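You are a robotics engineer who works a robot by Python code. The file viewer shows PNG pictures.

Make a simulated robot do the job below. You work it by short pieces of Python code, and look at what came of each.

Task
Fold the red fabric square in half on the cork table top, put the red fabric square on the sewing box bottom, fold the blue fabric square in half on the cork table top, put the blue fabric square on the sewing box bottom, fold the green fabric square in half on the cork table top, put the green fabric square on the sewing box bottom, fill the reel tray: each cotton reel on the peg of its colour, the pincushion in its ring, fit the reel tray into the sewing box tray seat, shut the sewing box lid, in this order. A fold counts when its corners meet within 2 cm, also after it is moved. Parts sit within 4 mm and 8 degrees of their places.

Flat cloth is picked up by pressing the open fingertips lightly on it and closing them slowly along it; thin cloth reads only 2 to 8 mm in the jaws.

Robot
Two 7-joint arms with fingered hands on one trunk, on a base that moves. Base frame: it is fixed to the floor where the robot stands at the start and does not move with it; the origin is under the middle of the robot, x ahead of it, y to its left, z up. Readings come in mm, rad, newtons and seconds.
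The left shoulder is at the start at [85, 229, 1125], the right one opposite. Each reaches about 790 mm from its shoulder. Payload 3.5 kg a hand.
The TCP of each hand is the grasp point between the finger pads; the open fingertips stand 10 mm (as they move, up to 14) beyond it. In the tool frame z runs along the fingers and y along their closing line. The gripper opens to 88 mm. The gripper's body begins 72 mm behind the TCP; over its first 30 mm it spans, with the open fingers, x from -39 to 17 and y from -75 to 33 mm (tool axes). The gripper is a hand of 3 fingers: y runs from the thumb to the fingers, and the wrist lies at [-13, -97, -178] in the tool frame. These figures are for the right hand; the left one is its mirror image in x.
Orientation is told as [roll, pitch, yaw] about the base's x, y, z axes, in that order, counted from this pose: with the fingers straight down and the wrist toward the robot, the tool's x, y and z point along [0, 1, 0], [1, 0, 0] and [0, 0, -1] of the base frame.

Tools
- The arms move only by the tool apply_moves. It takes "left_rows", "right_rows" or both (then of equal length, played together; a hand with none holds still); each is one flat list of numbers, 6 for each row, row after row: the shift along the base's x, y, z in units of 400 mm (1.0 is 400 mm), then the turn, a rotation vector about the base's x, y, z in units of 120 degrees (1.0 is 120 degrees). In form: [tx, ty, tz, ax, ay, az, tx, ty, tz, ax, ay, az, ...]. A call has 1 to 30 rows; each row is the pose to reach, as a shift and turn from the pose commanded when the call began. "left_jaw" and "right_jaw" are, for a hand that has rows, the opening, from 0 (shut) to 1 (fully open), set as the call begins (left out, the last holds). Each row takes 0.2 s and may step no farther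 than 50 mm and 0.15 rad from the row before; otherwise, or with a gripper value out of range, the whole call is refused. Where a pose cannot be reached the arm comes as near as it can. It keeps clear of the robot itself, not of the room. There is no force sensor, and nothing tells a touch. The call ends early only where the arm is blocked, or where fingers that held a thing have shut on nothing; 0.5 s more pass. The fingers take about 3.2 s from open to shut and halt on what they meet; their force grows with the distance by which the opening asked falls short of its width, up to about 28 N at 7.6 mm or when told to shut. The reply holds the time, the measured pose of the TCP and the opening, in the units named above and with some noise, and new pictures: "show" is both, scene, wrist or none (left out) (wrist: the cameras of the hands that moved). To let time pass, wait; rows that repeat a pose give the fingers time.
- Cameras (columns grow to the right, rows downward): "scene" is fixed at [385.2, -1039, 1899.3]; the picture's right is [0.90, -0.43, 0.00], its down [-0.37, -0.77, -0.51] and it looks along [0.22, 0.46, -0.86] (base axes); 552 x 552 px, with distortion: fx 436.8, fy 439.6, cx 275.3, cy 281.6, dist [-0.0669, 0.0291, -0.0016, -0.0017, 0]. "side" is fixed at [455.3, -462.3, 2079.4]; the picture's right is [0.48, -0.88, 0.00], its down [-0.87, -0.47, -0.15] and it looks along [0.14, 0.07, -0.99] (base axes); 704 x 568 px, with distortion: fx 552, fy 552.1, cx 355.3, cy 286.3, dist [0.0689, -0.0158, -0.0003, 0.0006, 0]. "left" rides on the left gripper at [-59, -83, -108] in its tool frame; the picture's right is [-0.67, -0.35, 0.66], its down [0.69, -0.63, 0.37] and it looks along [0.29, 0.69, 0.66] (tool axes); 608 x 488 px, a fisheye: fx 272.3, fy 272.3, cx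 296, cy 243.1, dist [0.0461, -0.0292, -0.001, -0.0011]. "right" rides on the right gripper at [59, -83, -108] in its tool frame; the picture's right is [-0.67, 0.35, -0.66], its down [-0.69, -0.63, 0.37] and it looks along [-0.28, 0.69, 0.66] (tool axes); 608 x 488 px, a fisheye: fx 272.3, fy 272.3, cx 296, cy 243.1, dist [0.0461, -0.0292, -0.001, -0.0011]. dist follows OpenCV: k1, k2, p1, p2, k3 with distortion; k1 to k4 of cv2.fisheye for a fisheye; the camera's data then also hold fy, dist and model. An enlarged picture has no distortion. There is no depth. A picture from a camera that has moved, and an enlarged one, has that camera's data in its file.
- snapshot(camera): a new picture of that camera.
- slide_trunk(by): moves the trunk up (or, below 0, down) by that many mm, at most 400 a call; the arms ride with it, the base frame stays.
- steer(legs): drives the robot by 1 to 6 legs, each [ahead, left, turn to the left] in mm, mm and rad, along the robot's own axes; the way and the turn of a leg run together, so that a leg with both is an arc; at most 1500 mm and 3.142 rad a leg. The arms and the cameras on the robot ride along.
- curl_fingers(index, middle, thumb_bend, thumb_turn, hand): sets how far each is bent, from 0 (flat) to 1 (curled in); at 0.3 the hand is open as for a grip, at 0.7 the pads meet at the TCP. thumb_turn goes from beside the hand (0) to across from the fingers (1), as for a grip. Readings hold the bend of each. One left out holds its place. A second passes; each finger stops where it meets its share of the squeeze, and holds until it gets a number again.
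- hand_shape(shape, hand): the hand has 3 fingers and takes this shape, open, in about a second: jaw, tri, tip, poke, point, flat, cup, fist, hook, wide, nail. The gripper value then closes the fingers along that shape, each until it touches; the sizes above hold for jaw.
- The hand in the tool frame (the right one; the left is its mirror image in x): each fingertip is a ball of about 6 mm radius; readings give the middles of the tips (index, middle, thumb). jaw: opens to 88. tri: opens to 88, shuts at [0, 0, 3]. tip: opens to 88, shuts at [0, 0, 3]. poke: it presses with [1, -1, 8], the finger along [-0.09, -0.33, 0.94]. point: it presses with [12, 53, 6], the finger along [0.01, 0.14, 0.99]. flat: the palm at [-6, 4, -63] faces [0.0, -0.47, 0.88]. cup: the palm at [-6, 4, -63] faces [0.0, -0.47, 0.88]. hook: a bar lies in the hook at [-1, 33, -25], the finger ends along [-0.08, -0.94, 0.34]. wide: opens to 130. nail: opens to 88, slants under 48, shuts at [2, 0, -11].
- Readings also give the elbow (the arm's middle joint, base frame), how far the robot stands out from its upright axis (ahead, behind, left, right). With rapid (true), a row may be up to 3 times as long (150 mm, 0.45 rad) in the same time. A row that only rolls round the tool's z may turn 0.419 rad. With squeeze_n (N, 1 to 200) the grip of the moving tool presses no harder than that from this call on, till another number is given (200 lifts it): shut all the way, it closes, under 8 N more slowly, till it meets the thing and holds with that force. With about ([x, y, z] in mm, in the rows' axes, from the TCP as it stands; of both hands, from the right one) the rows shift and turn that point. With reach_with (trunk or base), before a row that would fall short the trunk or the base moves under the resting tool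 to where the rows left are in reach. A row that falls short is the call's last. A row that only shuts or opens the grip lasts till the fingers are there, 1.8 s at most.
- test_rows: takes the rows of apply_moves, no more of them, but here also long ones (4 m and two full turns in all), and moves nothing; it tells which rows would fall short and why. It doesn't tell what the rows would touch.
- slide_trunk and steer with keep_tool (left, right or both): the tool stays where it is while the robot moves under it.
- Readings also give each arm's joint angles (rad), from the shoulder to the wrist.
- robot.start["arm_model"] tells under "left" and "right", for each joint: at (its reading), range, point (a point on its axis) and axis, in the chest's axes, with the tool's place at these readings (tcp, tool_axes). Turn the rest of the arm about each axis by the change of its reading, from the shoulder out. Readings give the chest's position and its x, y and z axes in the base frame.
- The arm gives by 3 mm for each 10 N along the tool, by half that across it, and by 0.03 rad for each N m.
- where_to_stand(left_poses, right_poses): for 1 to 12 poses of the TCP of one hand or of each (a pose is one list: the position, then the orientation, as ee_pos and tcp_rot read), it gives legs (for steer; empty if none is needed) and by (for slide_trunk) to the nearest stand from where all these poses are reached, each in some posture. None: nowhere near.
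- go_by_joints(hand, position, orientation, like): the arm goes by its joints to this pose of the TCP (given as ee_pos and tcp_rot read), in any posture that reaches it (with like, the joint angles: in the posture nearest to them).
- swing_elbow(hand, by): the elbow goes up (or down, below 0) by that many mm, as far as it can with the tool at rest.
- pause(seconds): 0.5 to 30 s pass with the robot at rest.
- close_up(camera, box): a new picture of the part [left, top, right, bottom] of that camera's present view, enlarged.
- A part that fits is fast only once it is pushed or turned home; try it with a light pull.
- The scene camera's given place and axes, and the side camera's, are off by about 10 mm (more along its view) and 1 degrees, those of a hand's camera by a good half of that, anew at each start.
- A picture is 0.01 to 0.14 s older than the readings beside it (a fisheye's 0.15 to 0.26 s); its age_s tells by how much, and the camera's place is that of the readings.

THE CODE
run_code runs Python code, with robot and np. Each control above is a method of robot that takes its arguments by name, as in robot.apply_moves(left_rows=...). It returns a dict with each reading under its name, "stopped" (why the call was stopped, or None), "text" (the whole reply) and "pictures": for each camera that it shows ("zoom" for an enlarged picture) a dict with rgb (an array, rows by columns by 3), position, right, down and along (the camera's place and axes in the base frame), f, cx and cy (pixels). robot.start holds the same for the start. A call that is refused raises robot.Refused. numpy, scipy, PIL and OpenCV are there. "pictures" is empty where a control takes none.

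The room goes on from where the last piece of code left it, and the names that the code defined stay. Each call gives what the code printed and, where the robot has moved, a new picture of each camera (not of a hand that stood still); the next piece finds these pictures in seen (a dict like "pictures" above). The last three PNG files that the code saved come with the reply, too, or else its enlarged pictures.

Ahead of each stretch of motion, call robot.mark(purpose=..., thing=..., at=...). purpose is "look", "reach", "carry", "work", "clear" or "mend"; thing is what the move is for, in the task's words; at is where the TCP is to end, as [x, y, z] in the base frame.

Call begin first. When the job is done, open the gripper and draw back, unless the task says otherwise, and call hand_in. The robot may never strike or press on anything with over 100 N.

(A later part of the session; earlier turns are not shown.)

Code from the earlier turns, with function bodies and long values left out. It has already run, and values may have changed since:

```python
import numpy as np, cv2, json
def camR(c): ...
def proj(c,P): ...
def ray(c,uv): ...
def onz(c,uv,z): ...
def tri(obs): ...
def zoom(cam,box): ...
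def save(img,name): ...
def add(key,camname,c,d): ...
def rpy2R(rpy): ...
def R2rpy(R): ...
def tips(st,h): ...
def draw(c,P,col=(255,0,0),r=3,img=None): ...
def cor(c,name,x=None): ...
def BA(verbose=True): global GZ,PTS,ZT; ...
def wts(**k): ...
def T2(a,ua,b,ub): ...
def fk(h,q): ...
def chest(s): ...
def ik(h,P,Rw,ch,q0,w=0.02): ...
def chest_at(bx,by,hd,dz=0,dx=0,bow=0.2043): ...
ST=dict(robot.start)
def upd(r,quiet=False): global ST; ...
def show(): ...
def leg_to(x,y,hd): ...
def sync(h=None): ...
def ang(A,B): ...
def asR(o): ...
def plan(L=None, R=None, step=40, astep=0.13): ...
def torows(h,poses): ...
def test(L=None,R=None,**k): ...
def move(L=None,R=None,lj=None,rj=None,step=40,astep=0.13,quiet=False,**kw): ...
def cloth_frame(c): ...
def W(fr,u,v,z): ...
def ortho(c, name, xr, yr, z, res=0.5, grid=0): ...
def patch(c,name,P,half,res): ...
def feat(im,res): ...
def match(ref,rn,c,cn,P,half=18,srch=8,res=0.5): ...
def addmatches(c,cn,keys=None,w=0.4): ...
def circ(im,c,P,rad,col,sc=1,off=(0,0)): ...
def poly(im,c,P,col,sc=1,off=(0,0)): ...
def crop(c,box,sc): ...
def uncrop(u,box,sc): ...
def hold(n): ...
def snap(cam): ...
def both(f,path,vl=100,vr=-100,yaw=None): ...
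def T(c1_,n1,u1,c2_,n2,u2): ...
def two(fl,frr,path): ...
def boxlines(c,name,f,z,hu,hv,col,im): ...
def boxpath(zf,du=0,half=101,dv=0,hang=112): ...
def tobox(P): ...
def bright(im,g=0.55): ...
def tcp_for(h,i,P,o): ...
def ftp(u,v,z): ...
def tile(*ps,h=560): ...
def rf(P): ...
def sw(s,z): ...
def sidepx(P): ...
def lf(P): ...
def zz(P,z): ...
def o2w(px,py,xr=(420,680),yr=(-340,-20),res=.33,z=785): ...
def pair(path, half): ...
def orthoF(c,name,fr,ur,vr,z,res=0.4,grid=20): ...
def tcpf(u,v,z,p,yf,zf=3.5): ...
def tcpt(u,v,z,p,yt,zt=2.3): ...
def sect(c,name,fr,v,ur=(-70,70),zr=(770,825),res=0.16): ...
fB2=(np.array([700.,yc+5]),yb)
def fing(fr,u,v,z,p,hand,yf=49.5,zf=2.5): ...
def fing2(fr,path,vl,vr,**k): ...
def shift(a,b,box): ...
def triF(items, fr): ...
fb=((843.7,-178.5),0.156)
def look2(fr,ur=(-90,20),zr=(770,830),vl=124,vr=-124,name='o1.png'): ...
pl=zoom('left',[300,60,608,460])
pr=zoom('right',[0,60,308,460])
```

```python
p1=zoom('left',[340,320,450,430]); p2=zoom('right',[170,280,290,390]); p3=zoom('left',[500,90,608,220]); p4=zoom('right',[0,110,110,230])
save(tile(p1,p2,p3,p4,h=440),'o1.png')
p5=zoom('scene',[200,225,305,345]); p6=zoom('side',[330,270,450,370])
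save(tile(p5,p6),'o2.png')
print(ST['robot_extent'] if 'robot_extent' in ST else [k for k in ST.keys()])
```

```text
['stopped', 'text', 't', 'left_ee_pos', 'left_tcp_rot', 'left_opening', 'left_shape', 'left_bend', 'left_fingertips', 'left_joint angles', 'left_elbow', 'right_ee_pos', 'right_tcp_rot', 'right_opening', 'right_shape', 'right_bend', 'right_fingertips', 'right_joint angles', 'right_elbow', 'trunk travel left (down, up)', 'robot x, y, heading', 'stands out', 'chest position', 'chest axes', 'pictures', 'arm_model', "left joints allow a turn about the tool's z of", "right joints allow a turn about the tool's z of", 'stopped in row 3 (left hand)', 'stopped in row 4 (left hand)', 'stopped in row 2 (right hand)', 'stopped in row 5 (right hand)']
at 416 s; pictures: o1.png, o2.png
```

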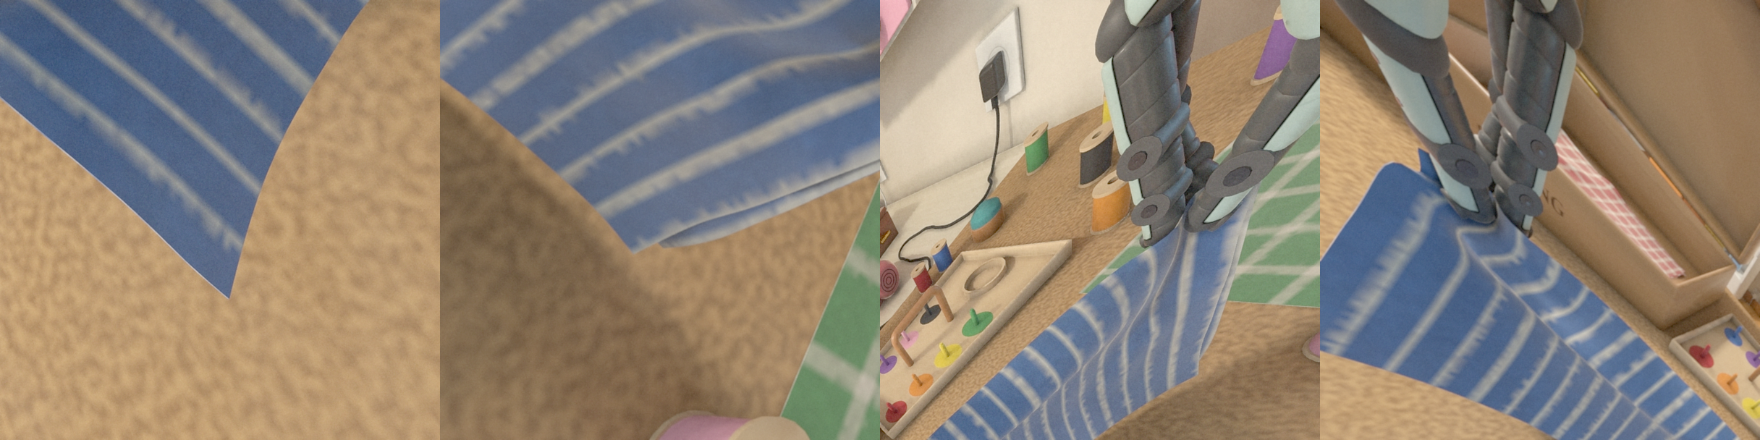

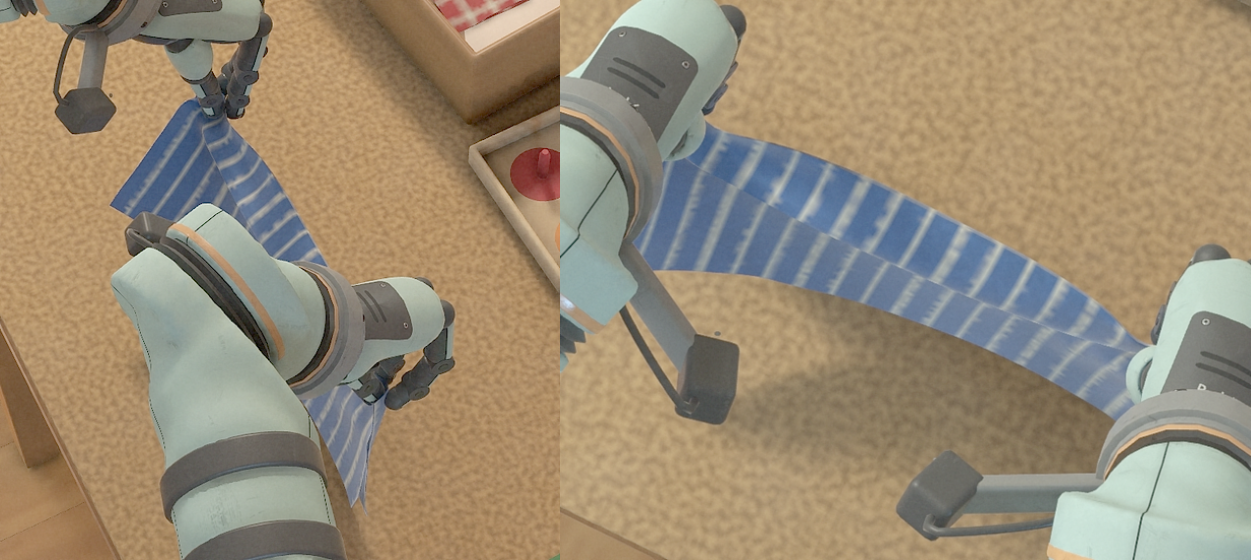

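```python
upd(robot.steer(legs=[leg_to(172,-271,0.10)])); sync()
print(tobox(ST['left_ee_pos']),tobox(ST['right_ee_pos']), ST['stands out'])
```

```text
left [708.7, -86.4, 916.6] [-0.003, 0.002, 0.115] open 0.0 q [ 1.81  1.03 -1.58  1.96  1.42 -1.39  1.91] el [471.0, 157.0, 1173.0] tips [[-7.7, 3.6, 4.4], [8.8, 0.8, 4.0], [-1.1, -5.0, 3.6]]
right [733.4, -296.5, 917.0] [0.0, 0.004, 0.119] open 0.0 q [ 1.49  0.88 -1.15  1.91  1.42 -1.74  1.88] el [566.0, -601.0, 1087.9] tips [[6.3, 2.8, 3.1], [-10.4, 1.6, 2.9], [-0.1, -6.7, 3.5]]
t 418.7 base [168.7, -270.3, 0.103] chest [203.8, -261.7, 1100.4] [ 0.97  0.1  -0.2 ] [-180.0, 274.0]
[-119.05  111.96  916.6 ] [-127.29  -99.43  917.  ] [600.0, 250.0, 460.0, 430.0]
at 419 s; pictures: scene, right, left, side
```

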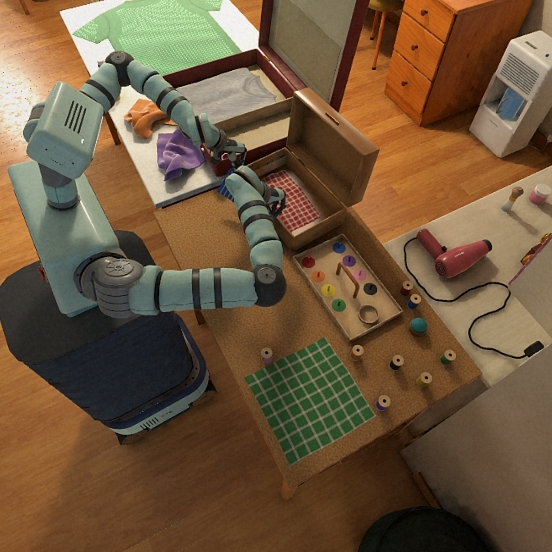

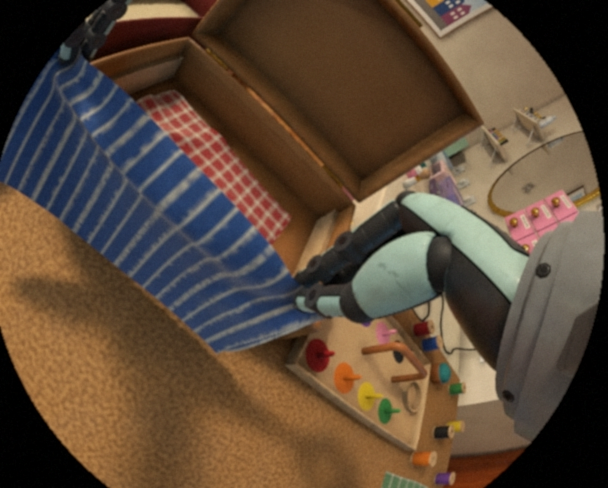

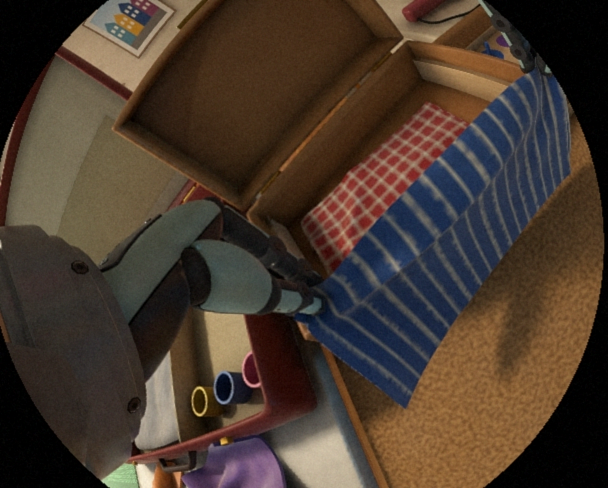

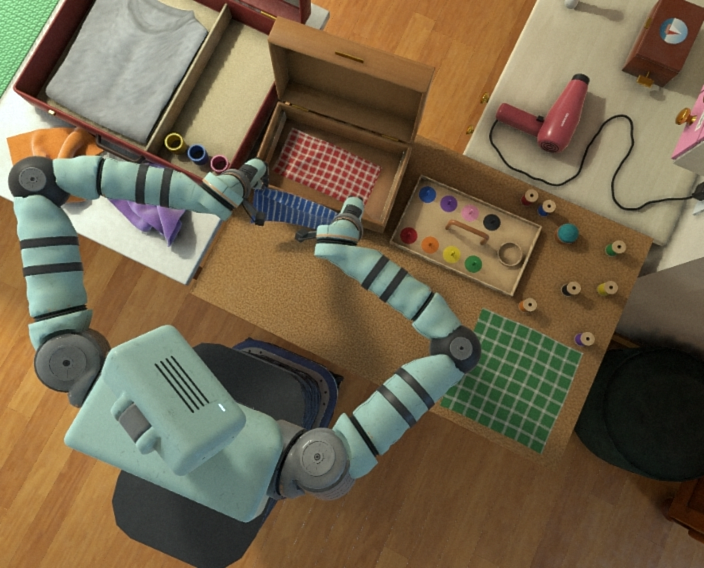

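```python
pth=both(fb,[(-60,905,0,18),(-28,862,0,16),(0,836,.02,12),(28,818,.06,10),(44,808,.08,7)],108,-103.5)
test(**pth)
move(**pth,quiet=True)
ps=zoom('side',[235,75,425,245])
save(orthoF(ps,'side',fb,(-130,130),(-200,200),790,0.4),'o3.png')
```

```text
19 rows: every row is in reach
left fingertips at the last pose, as now bent (base frame): [[875.0, -74.0, 804.0], [869.0, -57.0, 804.0], [865.0, -68.0, 805.0]]
right fingertips at the last pose, as now bent (base frame): [[904.0, -268.0, 804.0], [905.0, -284.0, 805.0], [895.0, -276.0, 806.0]]
left err [-0.09 -1.02 -0.3 ] ang 0.008
right err [-1.15 -0.99 -0.2 ] ang 0.006
MSG ["left joints allow a turn about the tool's z of: [0.698, -0.524]", "right joints allow a turn about the tool's z of: [0.349, -0.349]"]
at 425 s; pictures: scene, right, left, side, o3.png
```

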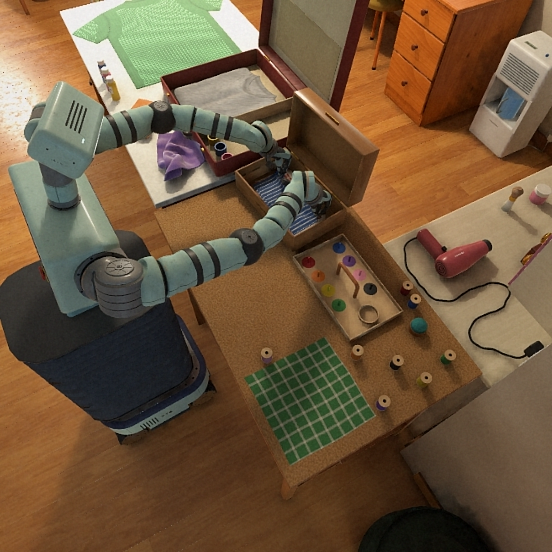

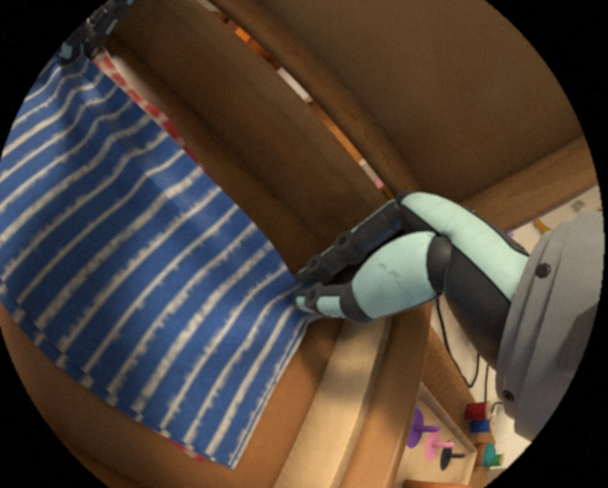

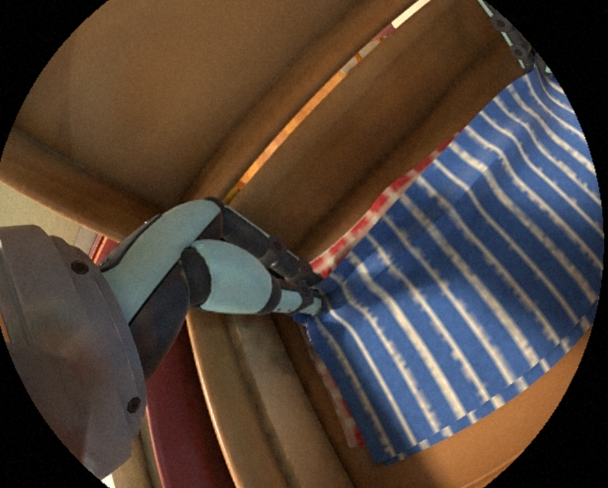

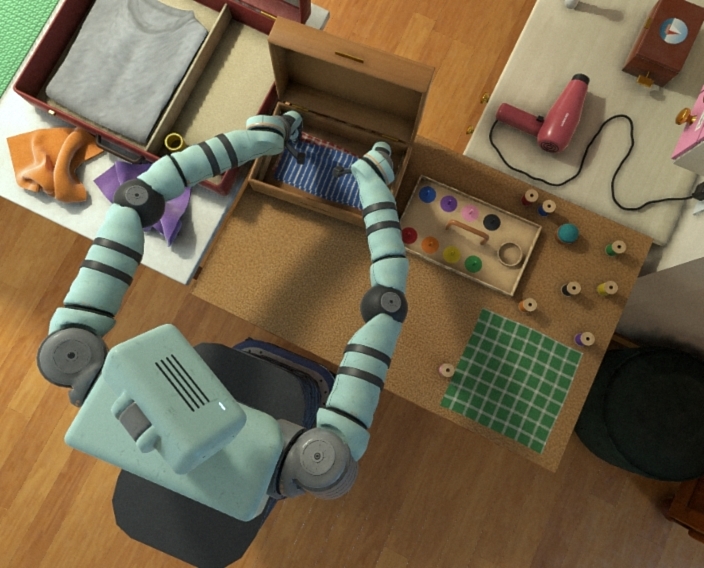

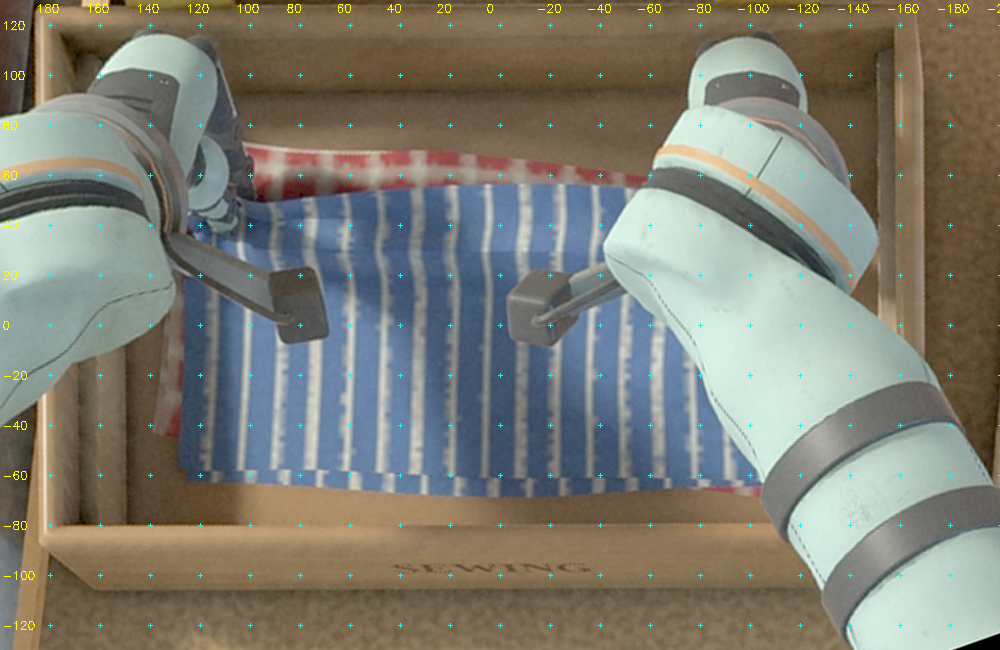

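```python
robot.mark(purpose="clear", thing="blue fabric square", at=[float(x) for x in W(fb,0,0,900)])
move(**both(fb,[(44,803,.08,1.3)],108,-103.5),lj=.22,rj=.22,quiet=True)
move(**both(fb,[(43,820,.08,9),(36,850,.08,15)],108,-103.5),quiet=True)
ps=zoom('side',[235,75,425,245])
save(orthoF(ps,'side',fb,(-130,130),(-200,200),790,0.4),'o3.png')
pl=zoom('left',[220,200,480,460]); pr=zoom('right',[130,200,390,460])
save(tile(pl,pr),'o2.png')
```

```text
left err [ 0.31 -1.02  0.2 ] ang 0.008
right err [-0.75 -0.69  0.2 ] ang 0.005
MSG ["left joints allow a turn about the tool's z of: [0.698, -0.524]", "right joints allow a turn about the tool's z of: [0.349, -0.349]"]
left err [-0.68 -1.18  0.6 ] ang 0.008
right err [-1.24 -1.15  0.3 ] ang 0.005
MSG ["left joints allow a turn about the tool's z of: [0.873, -0.698]", "right joints allow a turn about the tool's z of: [0.524, -0.698]"]
at 428 s; pictures: scene, right, left, side, o3.png, o2.png
```

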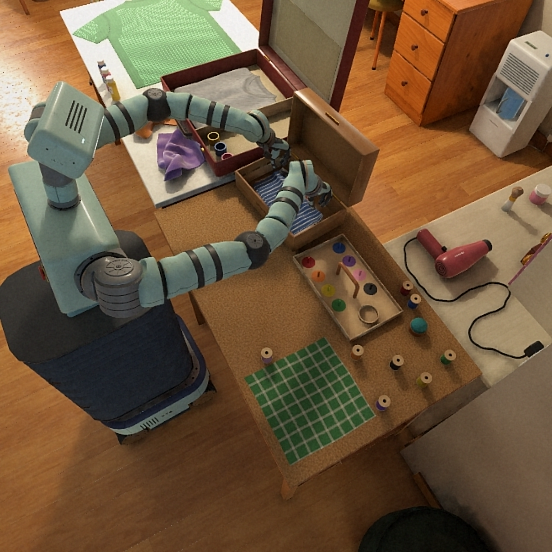

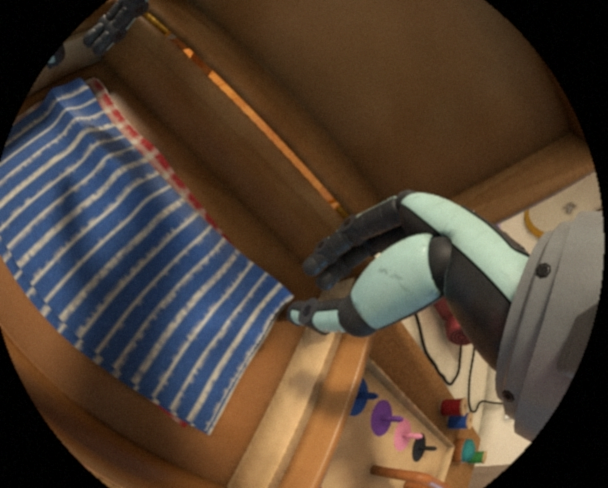

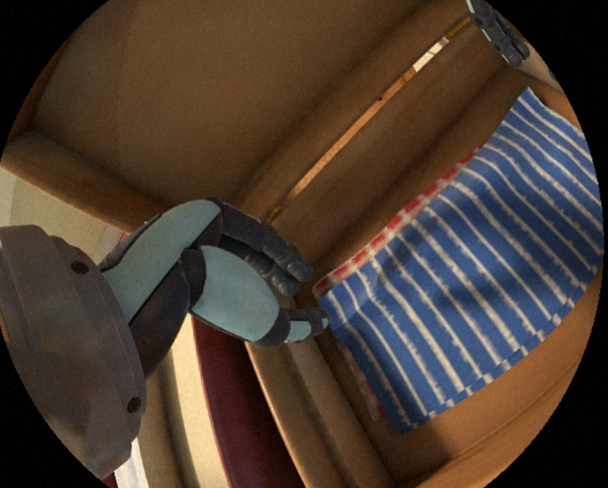

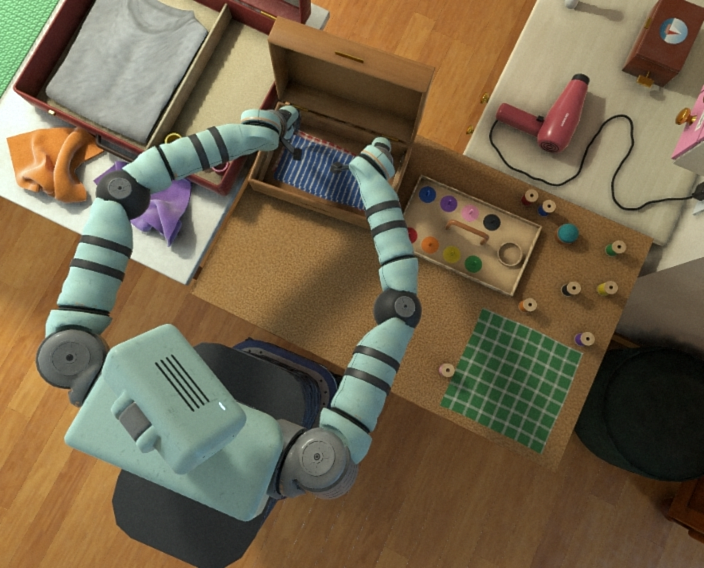

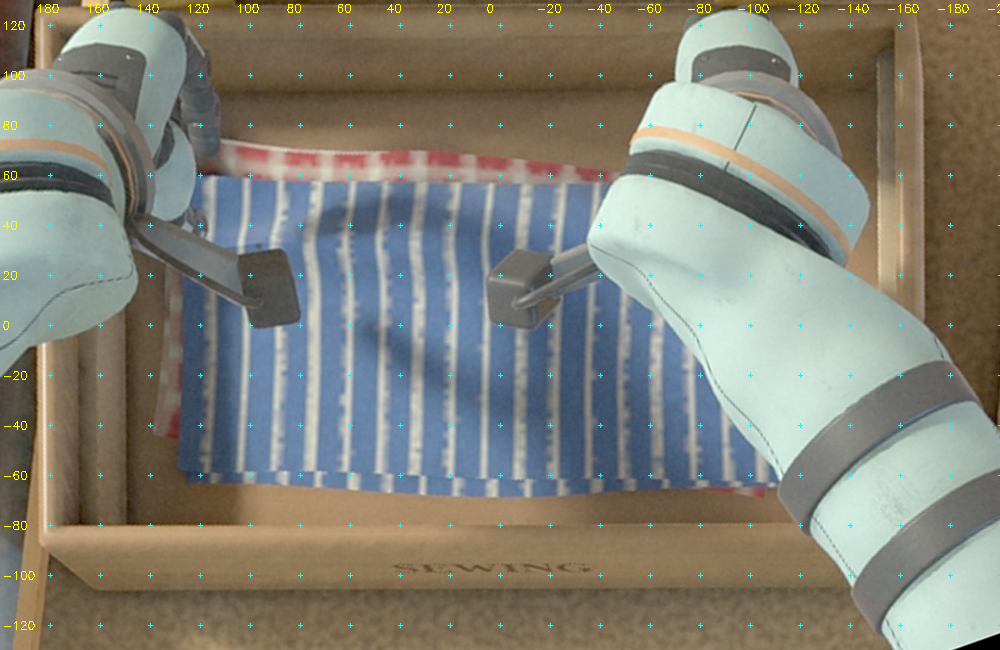

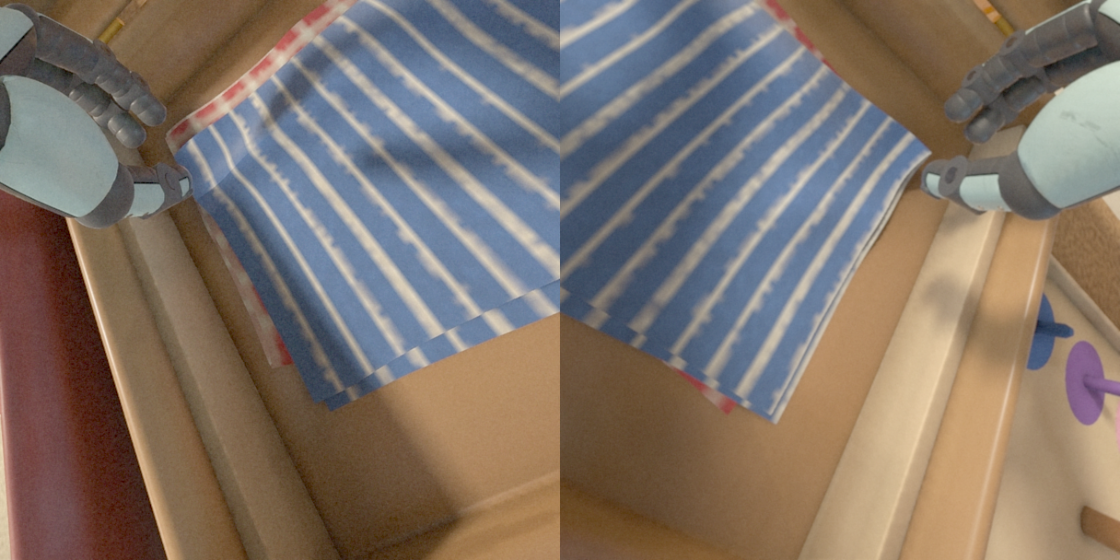

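```python
s=cor(seen['side'],'side')
for uv in [(668,515),(690,487),(668,540),(578,410),(640,478)]:
    print(uv,[np.round(onz(s,uv,z)) for z in (0,450,800)])
fg=cloth_frame('g'); print(fg)
pg=zoom('side',[420,280,620,470]); pg2=zoom('scene',[230,320,410,480])
save(np.hstack([orthoF(pg,'side',fg[:2],(-170,190),(-180,180),780,0.5),orthoF(pg2,'scene',fg[:2],(-170,190),(-180,180),780,0.5)]),'o1.png')
```

```text
(668, 515) [array([  539., -1648.,     0.]), array([  520., -1392.,   450.]), array([  505., -1194.,   800.])]
(690, 487) [array([  662., -1677.,     0.]), array([  616., -1416.,   450.]), array([  580., -1212.,   800.])]
(668, 540) [array([  463., -1679.,     0.]), array([  461., -1417.,   450.]), array([  458., -1213.,   800.])]
(578, 410) [array([  715., -1234.,     0.]), array([  658., -1068.,   450.]), array([ 613., -939.,  800.])]
(640, 478) [array([  605., -1517.,     0.]), array([  572., -1290.,   450.]), array([  546., -1114.,   800.])]
(array([ 605.76, -784.95]), np.float64(0.0545844999858236))
at 428 s; pictures: o1.png
```

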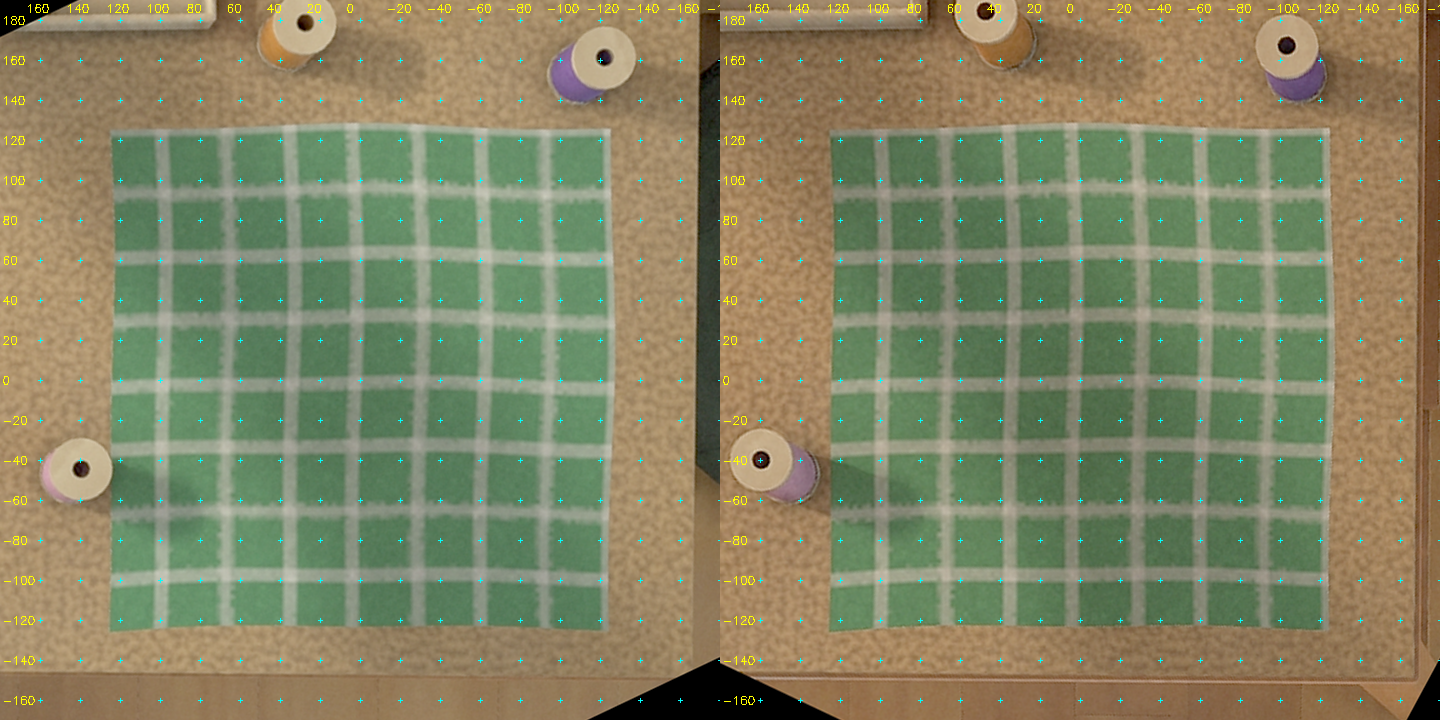

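```python
p1=zoom('side',[520,330,704,568]); p2=zoom('scene',[250,380,552,552])
save(tile(p1,p2),'o1.png')
```

```text
at 428 s; pictures: o1.png
```

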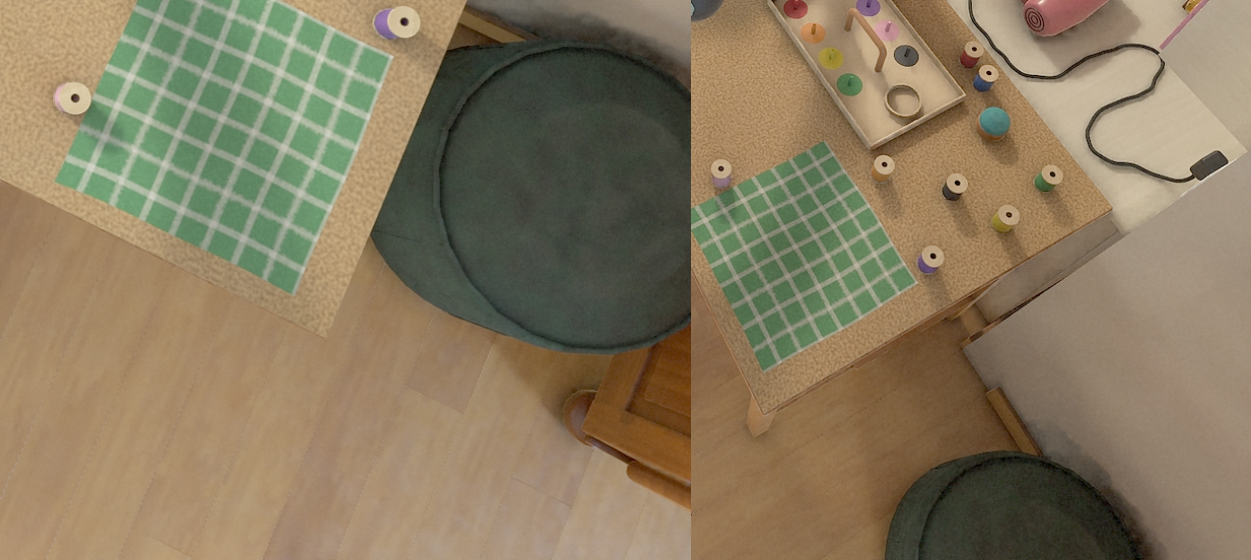

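```python
fG=(np.array([605.8,-785.0]),0.0546)
robot.mark(purpose="reach", thing="green fabric square", at=[float(x) for x in W(fG,18,0,790)])
bx,by,bh=ST['robot x, y, heading']
fr0=(np.array([bx,by]),bh)
pth=both(fb,[(15,885,.05,25)],108,-103.5); p2=both(fr0,[(572,888,0,30)],103,-105)
move(L=pth['L']+p2['L'],R=pth['R']+p2['R'],lj=1,rj=1,quiet=True)
upd(robot.steer(legs=[leg_to(48,-815.5,0.0546)])); sync()
ps=zoom('side',[235,75,425,245])
save(orthoF(ps,'side',fb,(-130,130),(-200,200),790,0.4),'o3.png')
def toF(P,fr):
    c,t=fr; d=np.array(P[:2])-c; return np.round([d[0]*np.cos(t)+d[1]*np.sin(t),-d[0]*np.sin(t)+d[1]*np.cos(t),P[2]],1)
print(toF(ST['left_ee_pos'],fG),toF(ST['right_ee_pos'],fG))
save(np.hstack([orthoF(snap('left'),'left',fG,(-170,190),(-60,180),780,0.5),orthoF(snap('right'),'right',fG,(-170,190),(-180,60),780,0.5)]),'o1.png')
```

```text
left err [-0.18 -1.27  1.2 ] ang 0.003
right err [-1.66 -1.27  0.5 ] ang 0.005
MSG ["left joints allow a turn about the tool's z of: [2.793, -1.571]", "right joints allow a turn about the tool's z of: [0.873, -2.618]"]
left [615.1, -679.6, 889.3] [0.002, -0.003, 0.042] open 82.3 q [ 1.76  0.92 -1.58  1.85  1.35 -1.37  1.91] el [395.0, -422.0, 1151.0] tips [[-5.2, 49.5, 2.5], [9.7, 49.9, 2.6], [-0.3, -48.9, 0.0]]
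right [623.0, -887.1, 888.6] [0.0, -0.002, 0.045] open 82.7 q [ 1.4   0.89 -1.12  1.87  1.32 -1.68  1.8 ] el [417.0, -1171.0, 1066.0] tips [[4.7, 49.0, 2.1], [-8.6, 49.9, 3.3], [0.0, -50.3, 0.7]]
t 434.6 base [51.5, -798.4, 0.047] chest [83.0, -800.7, 1101.4] [ 0.98  0.05 -0.2 ] [-181.0, 273.0]
[ 15.  104.7 889.3] [  11.6 -102.9  888.6]
at 435 s; pictures: scene, right, left, side, o3.png, o1.png
```

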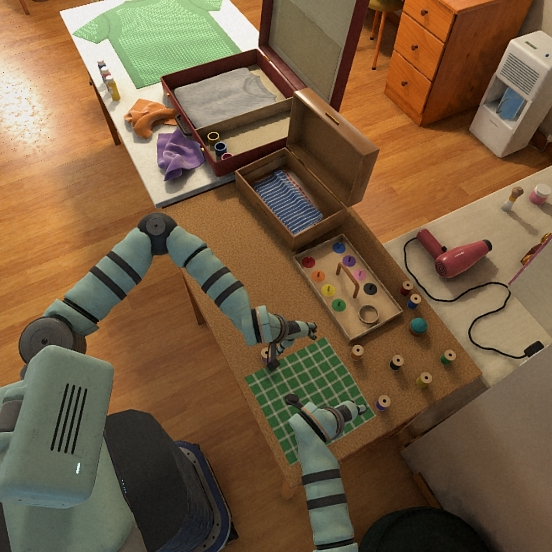

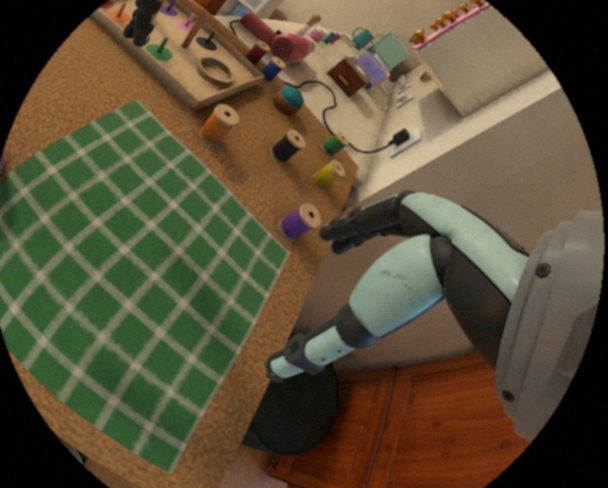

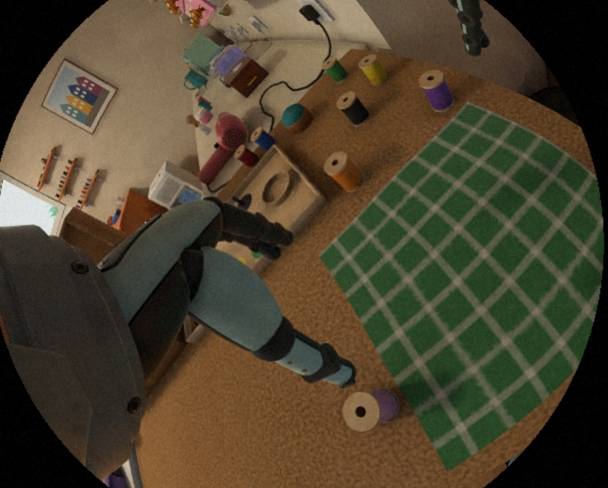

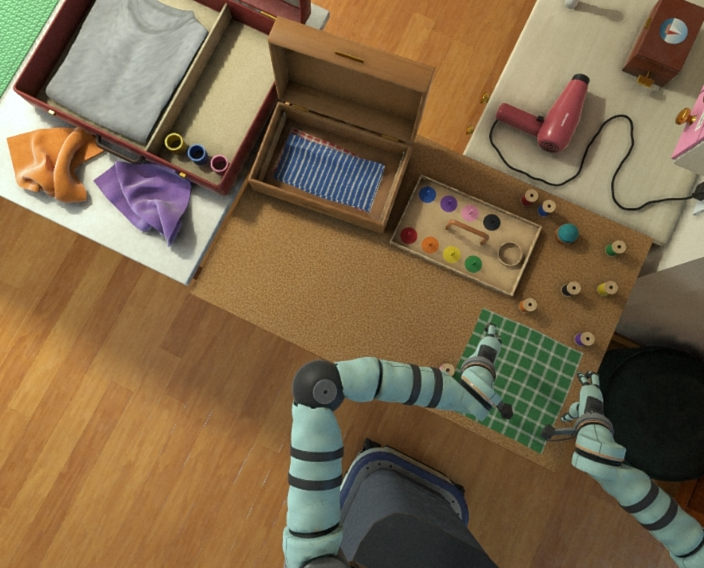

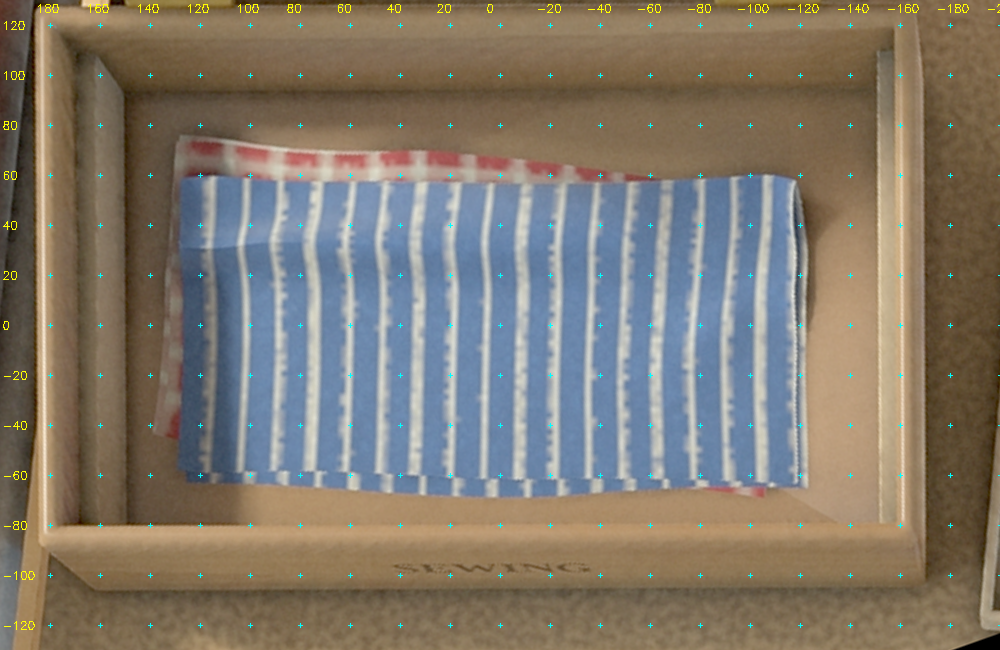

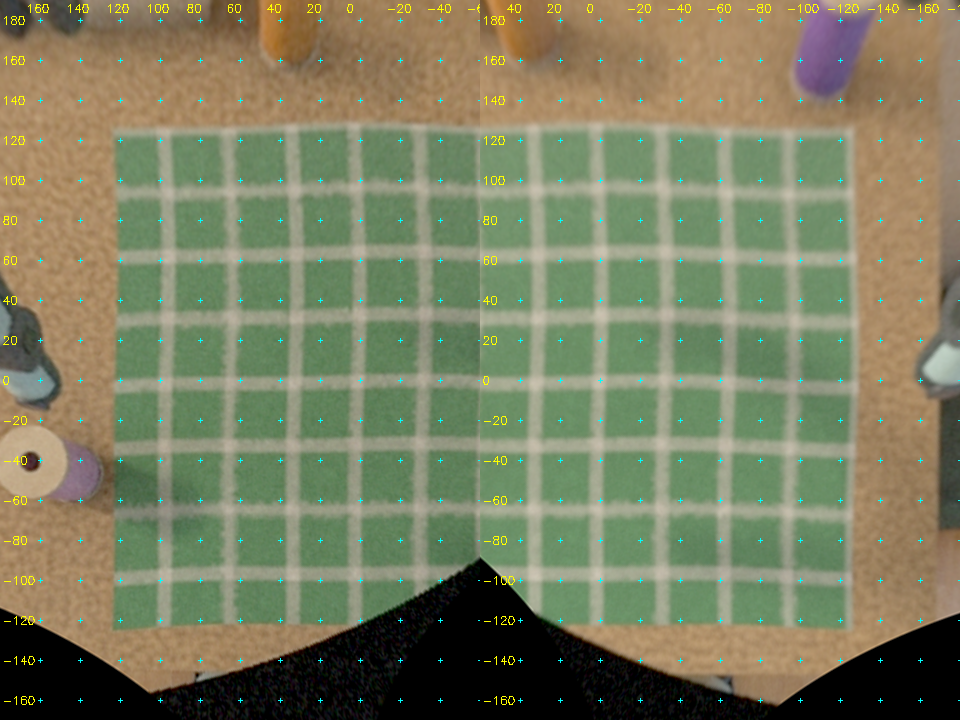

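```python
move(**both(fG,[(18,812,-.008,26),(18,794,-.008,9),(18,787.3,-.008,3.4)],103,-107),quiet=True)
print(tips(ST,'left'),tips(ST,'right'))
robot.mark(purpose="work", thing="green fabric square", at=[float(x) for x in W(fG,18,0,789)])
move(**both(fG,[(18,788.9,-.008,0.18)],103,-107),lj=.45,rj=.45,squeeze_n=7,quiet=True)
print(tips(ST,'left'),tips(ST,'right'))
def lookG(fr,ur,vl=122.5,vr=-126,zr=(770,830)):
    pl2=zoom('left',[450,10,608,175]); pr2=zoom('right',[0,15,160,180])
    save(np.hstack([sect(pr2,'right',fr,vl,ur=ur,zr=zr,res=0.16),sect(pl2,'left',fr,vr,ur=ur,zr=zr,res=0.16)]),'o1.png')
    pl=zoom('left',[230,200,400,370]); pr=zoom('right',[210,200,380,370])
    save(tile(pl,pr),'o2.png')
    pg=zoom('side',[420,280,620,470])
    save(orthoF(pg,'side',fr,(-150,150),(-180,180),780,0.45),'o3.png')
lookG(fG,(-40,70))
```

```text
left err [0.25 0.37 1.7 ] ang 0.009
right err [-0.51  0.56  1.5 ] ang 0.005
MSG ["left joints allow a turn about the tool's z of: [0.698, -1.047]", "right joints allow a turn about the tool's z of: [1.047, -2.443]"]
[[ 668.13 -683.47  787.3 ]
 [ 667.78 -668.57  787.18]
 [ 569.59 -683.59  788.22]] [[ 677.8  -882.96  787.3 ]
 [ 680.38 -897.14  786.39]
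 [ 578.89 -893.01  787.5 ]]
STOPPED: stopped in row 4 (right hand): the held thing left the tool; the commanded pose is now the measured one
t: 439.0
left_ee_pos: [617.8, -681.4, 790.0]
left_tcp_rot: [-0.005, -0.004, 0.051]
left_opening: 31.2
left_shape: jaw
left_bend: [0.6, 0.55, 0.55, 1.0]
left_fingertips: [[-5.4, 17.4, 2.6], [9.1, 22.4, 3.5], [0.5, -21.8, 1.9]]
left_joint angles: [1.557, 0.799, -1.62, 1.73, 1.089, -1.274, 1.963]
left_elbow: [403.0, -435.0, 1084.0]
right_ee_pos: [629.2, -890.0, 790.4]
right_tcp_rot: [0.002, -0.002, 0.056]
right_opening: 39.1
right_shape: jaw
right_bend: [0.52, 0.52, 0.53, 1.0]
right_fingertips: [[5.8, 25.2, 4.2], [-9.1, 25.2, 2.8], [-0.5, -27.0, 3.0]]
right_joint angles: [1.218, 0.808, -1.18, 1.747, 1.04, -1.477, 1.723]
right_elbow: [405.0, -1165.0, 1008.0]
left joints allow a turn about the tool's z of: [0.698, -1.047]
right joints allow a turn about the tool's z of: [1.047, -2.443]
trunk travel left (down, up): [-181.0, 273.0]
robot x, y, heading: [51.6, -798.4, 0.047]
stands out: [630.0, 250.0, 420.0, 440.0]
chest position: [82.4, -800.0, 1101.3]
chest axes: [[0.9788, 0.0457, -0.1997], [-0.0467, 0.9989, 0.0], [0.1995, 0.0093, 0.9799]]
stopped in row 4 (right hand): the held thing left the tool; the commanded pose is now the measured one
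left err [0. 0. 0.] ang 0.000
right err [0. 0. 0.] ang 0.000
[[ 635.46 -685.92  787.5 ]
 [ 639.72 -671.19  786.54]
 [ 596.01 -682.02  788.01]] [[ 654.04 -882.79  786.26]
 [ 654.88 -897.67  787.63]
 [ 602.28 -892.    787.35]]
at 439 s; pictures: scene, right, left, side, o1.png, o2.png, o3.png
```

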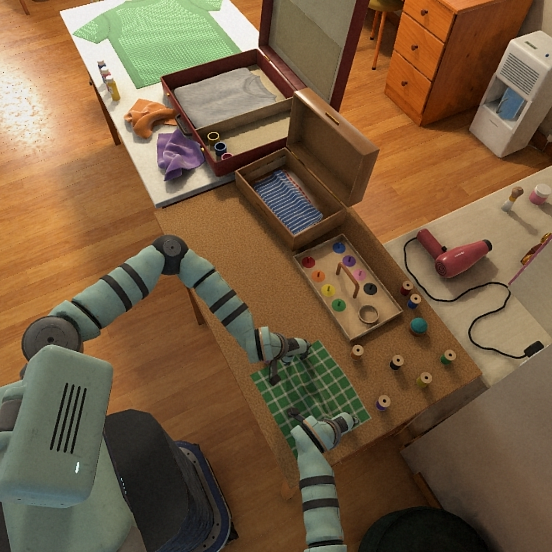

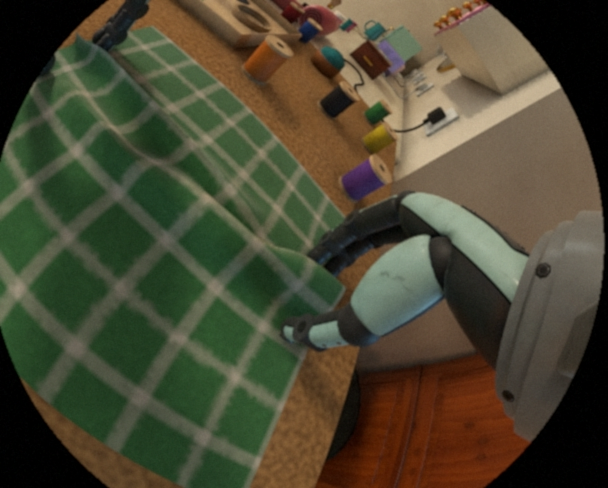

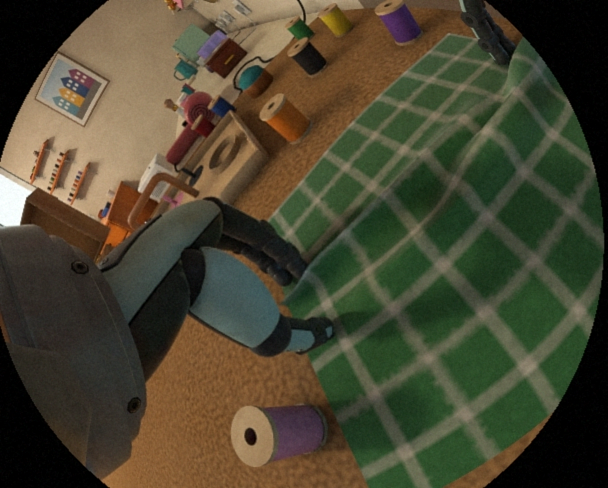

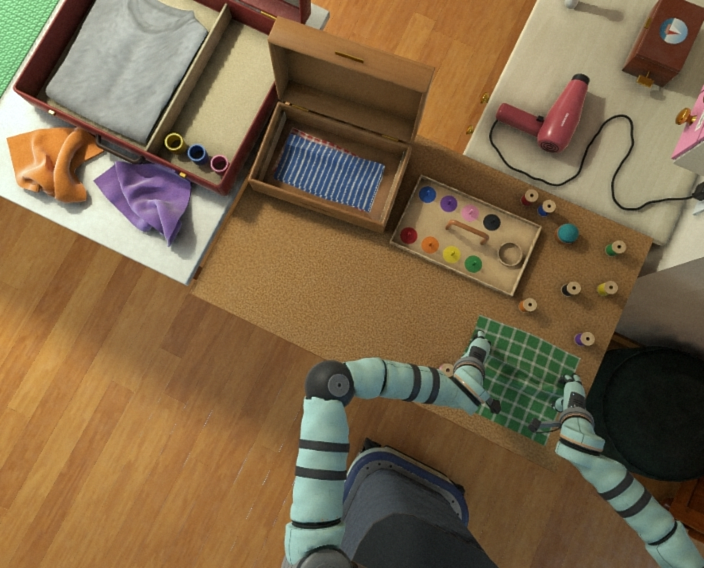

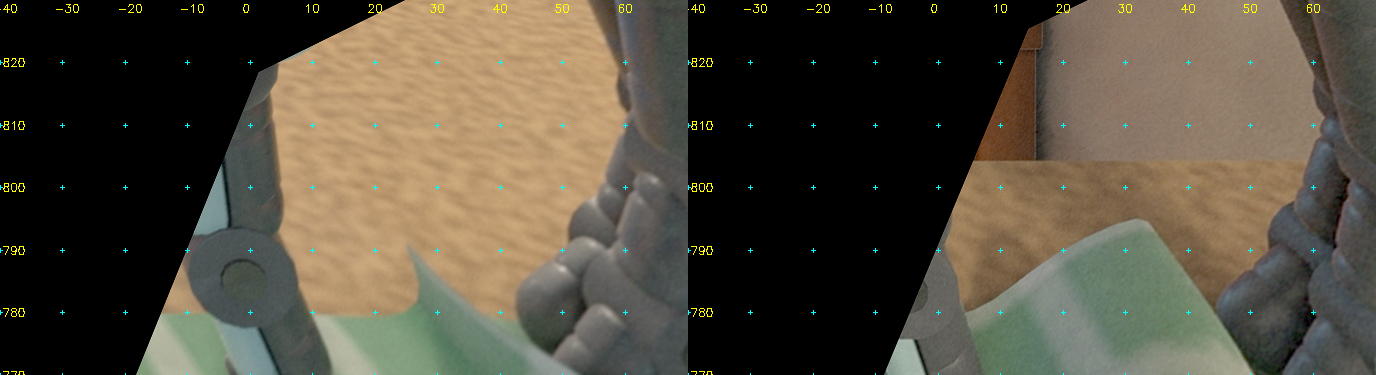

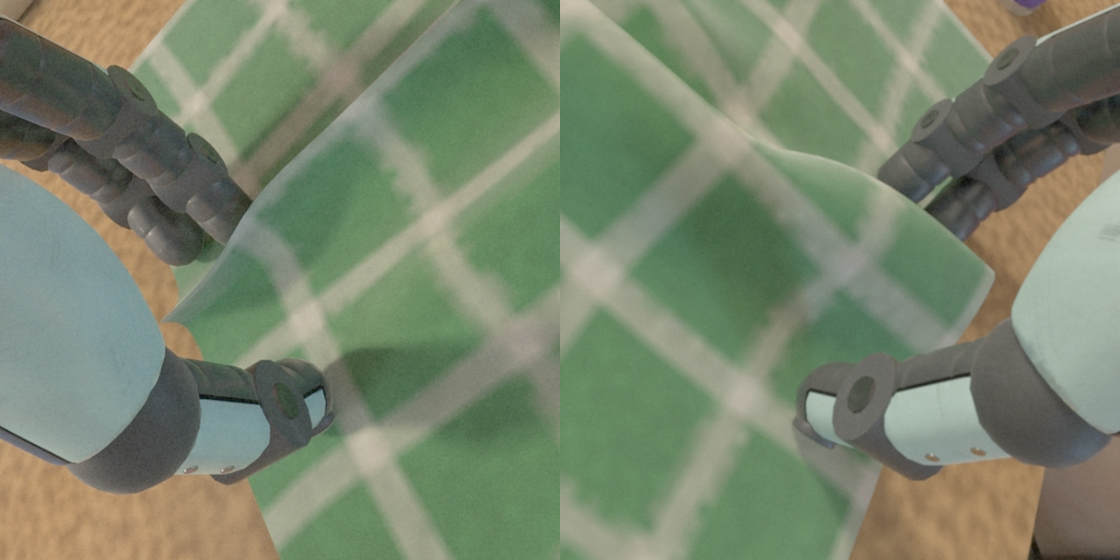

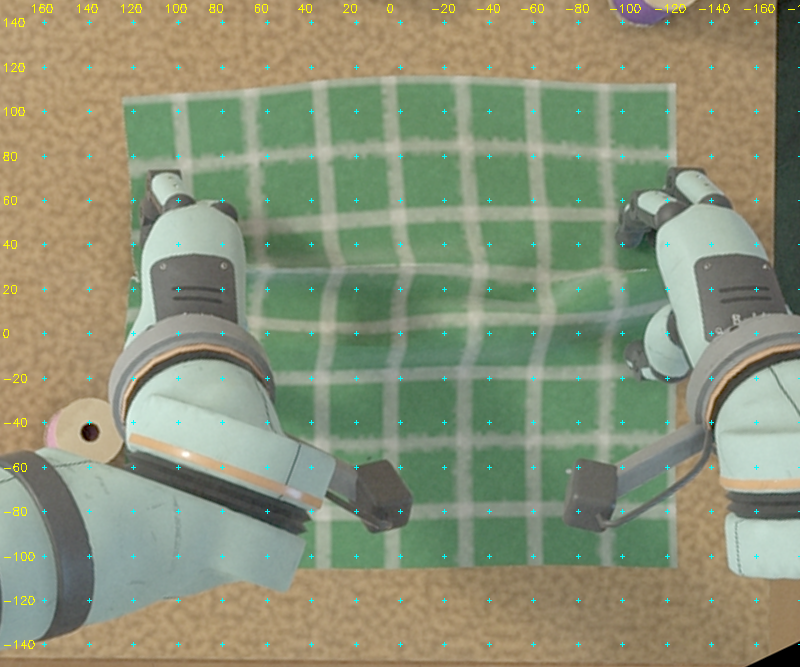

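```python
move(**both(fG,[(18.5,789.2,-.006,1.0),(20,790.0,-.004,0.25)],103,-107),lj=0,rj=0,squeeze_n=7,quiet=True)
show()
print(tips(ST,'left'),tips(ST,'right'))
lookG(fG,(-30,70),zr=(770,850))
```

```text
left err [-1.15  0.06  0.6 ] ang 0.006
right err [-0.81 -0.15  0.3 ] ang 0.003
MSG ["left joints allow a turn about the tool's z of: [0.698, -1.047]", "right joints allow a turn about the tool's z of: [1.047, -2.443]"]
left [619.0, -681.0, 790.6] [-0.005, -0.005, 0.051] open 8.9 q [ 1.56  0.8  -1.62  1.72  1.09 -1.27  1.96] el [403.0, -435.0, 1084.0] tips [[-4.9, 6.5, 2.8], [8.9, 10.4, 2.1], [0.1, -9.2, 1.1]]
right [630.8, -890.9, 790.3] [0.002, -0.003, 0.056] open 3.6 q [ 1.22  0.81 -1.18  1.74  1.04 -1.47  1.72] el [405.0, -1165.0, 1008.0] tips [[5.0, 0.9, 3.2], [-10.2, 0.7, 3.3], [1.7, -13.7, 2.1]]
t 441.3 base [51.5, -798.4, 0.047] chest [82.1, -799.9, 1101.5] [ 0.98  0.05 -0.2 ] [-181.0, 273.0]
[[ 625.76 -685.58  787.86]
 [ 628.94 -671.59  788.51]
 [ 609.81 -681.37  789.45]] [[ 631.43 -885.85  787.11]
 [ 632.08 -901.04  786.98]
 [ 617.03 -889.96  788.16]]
at 442 s; pictures: scene, right, left, side, o1.png, o2.png, o3.png
```

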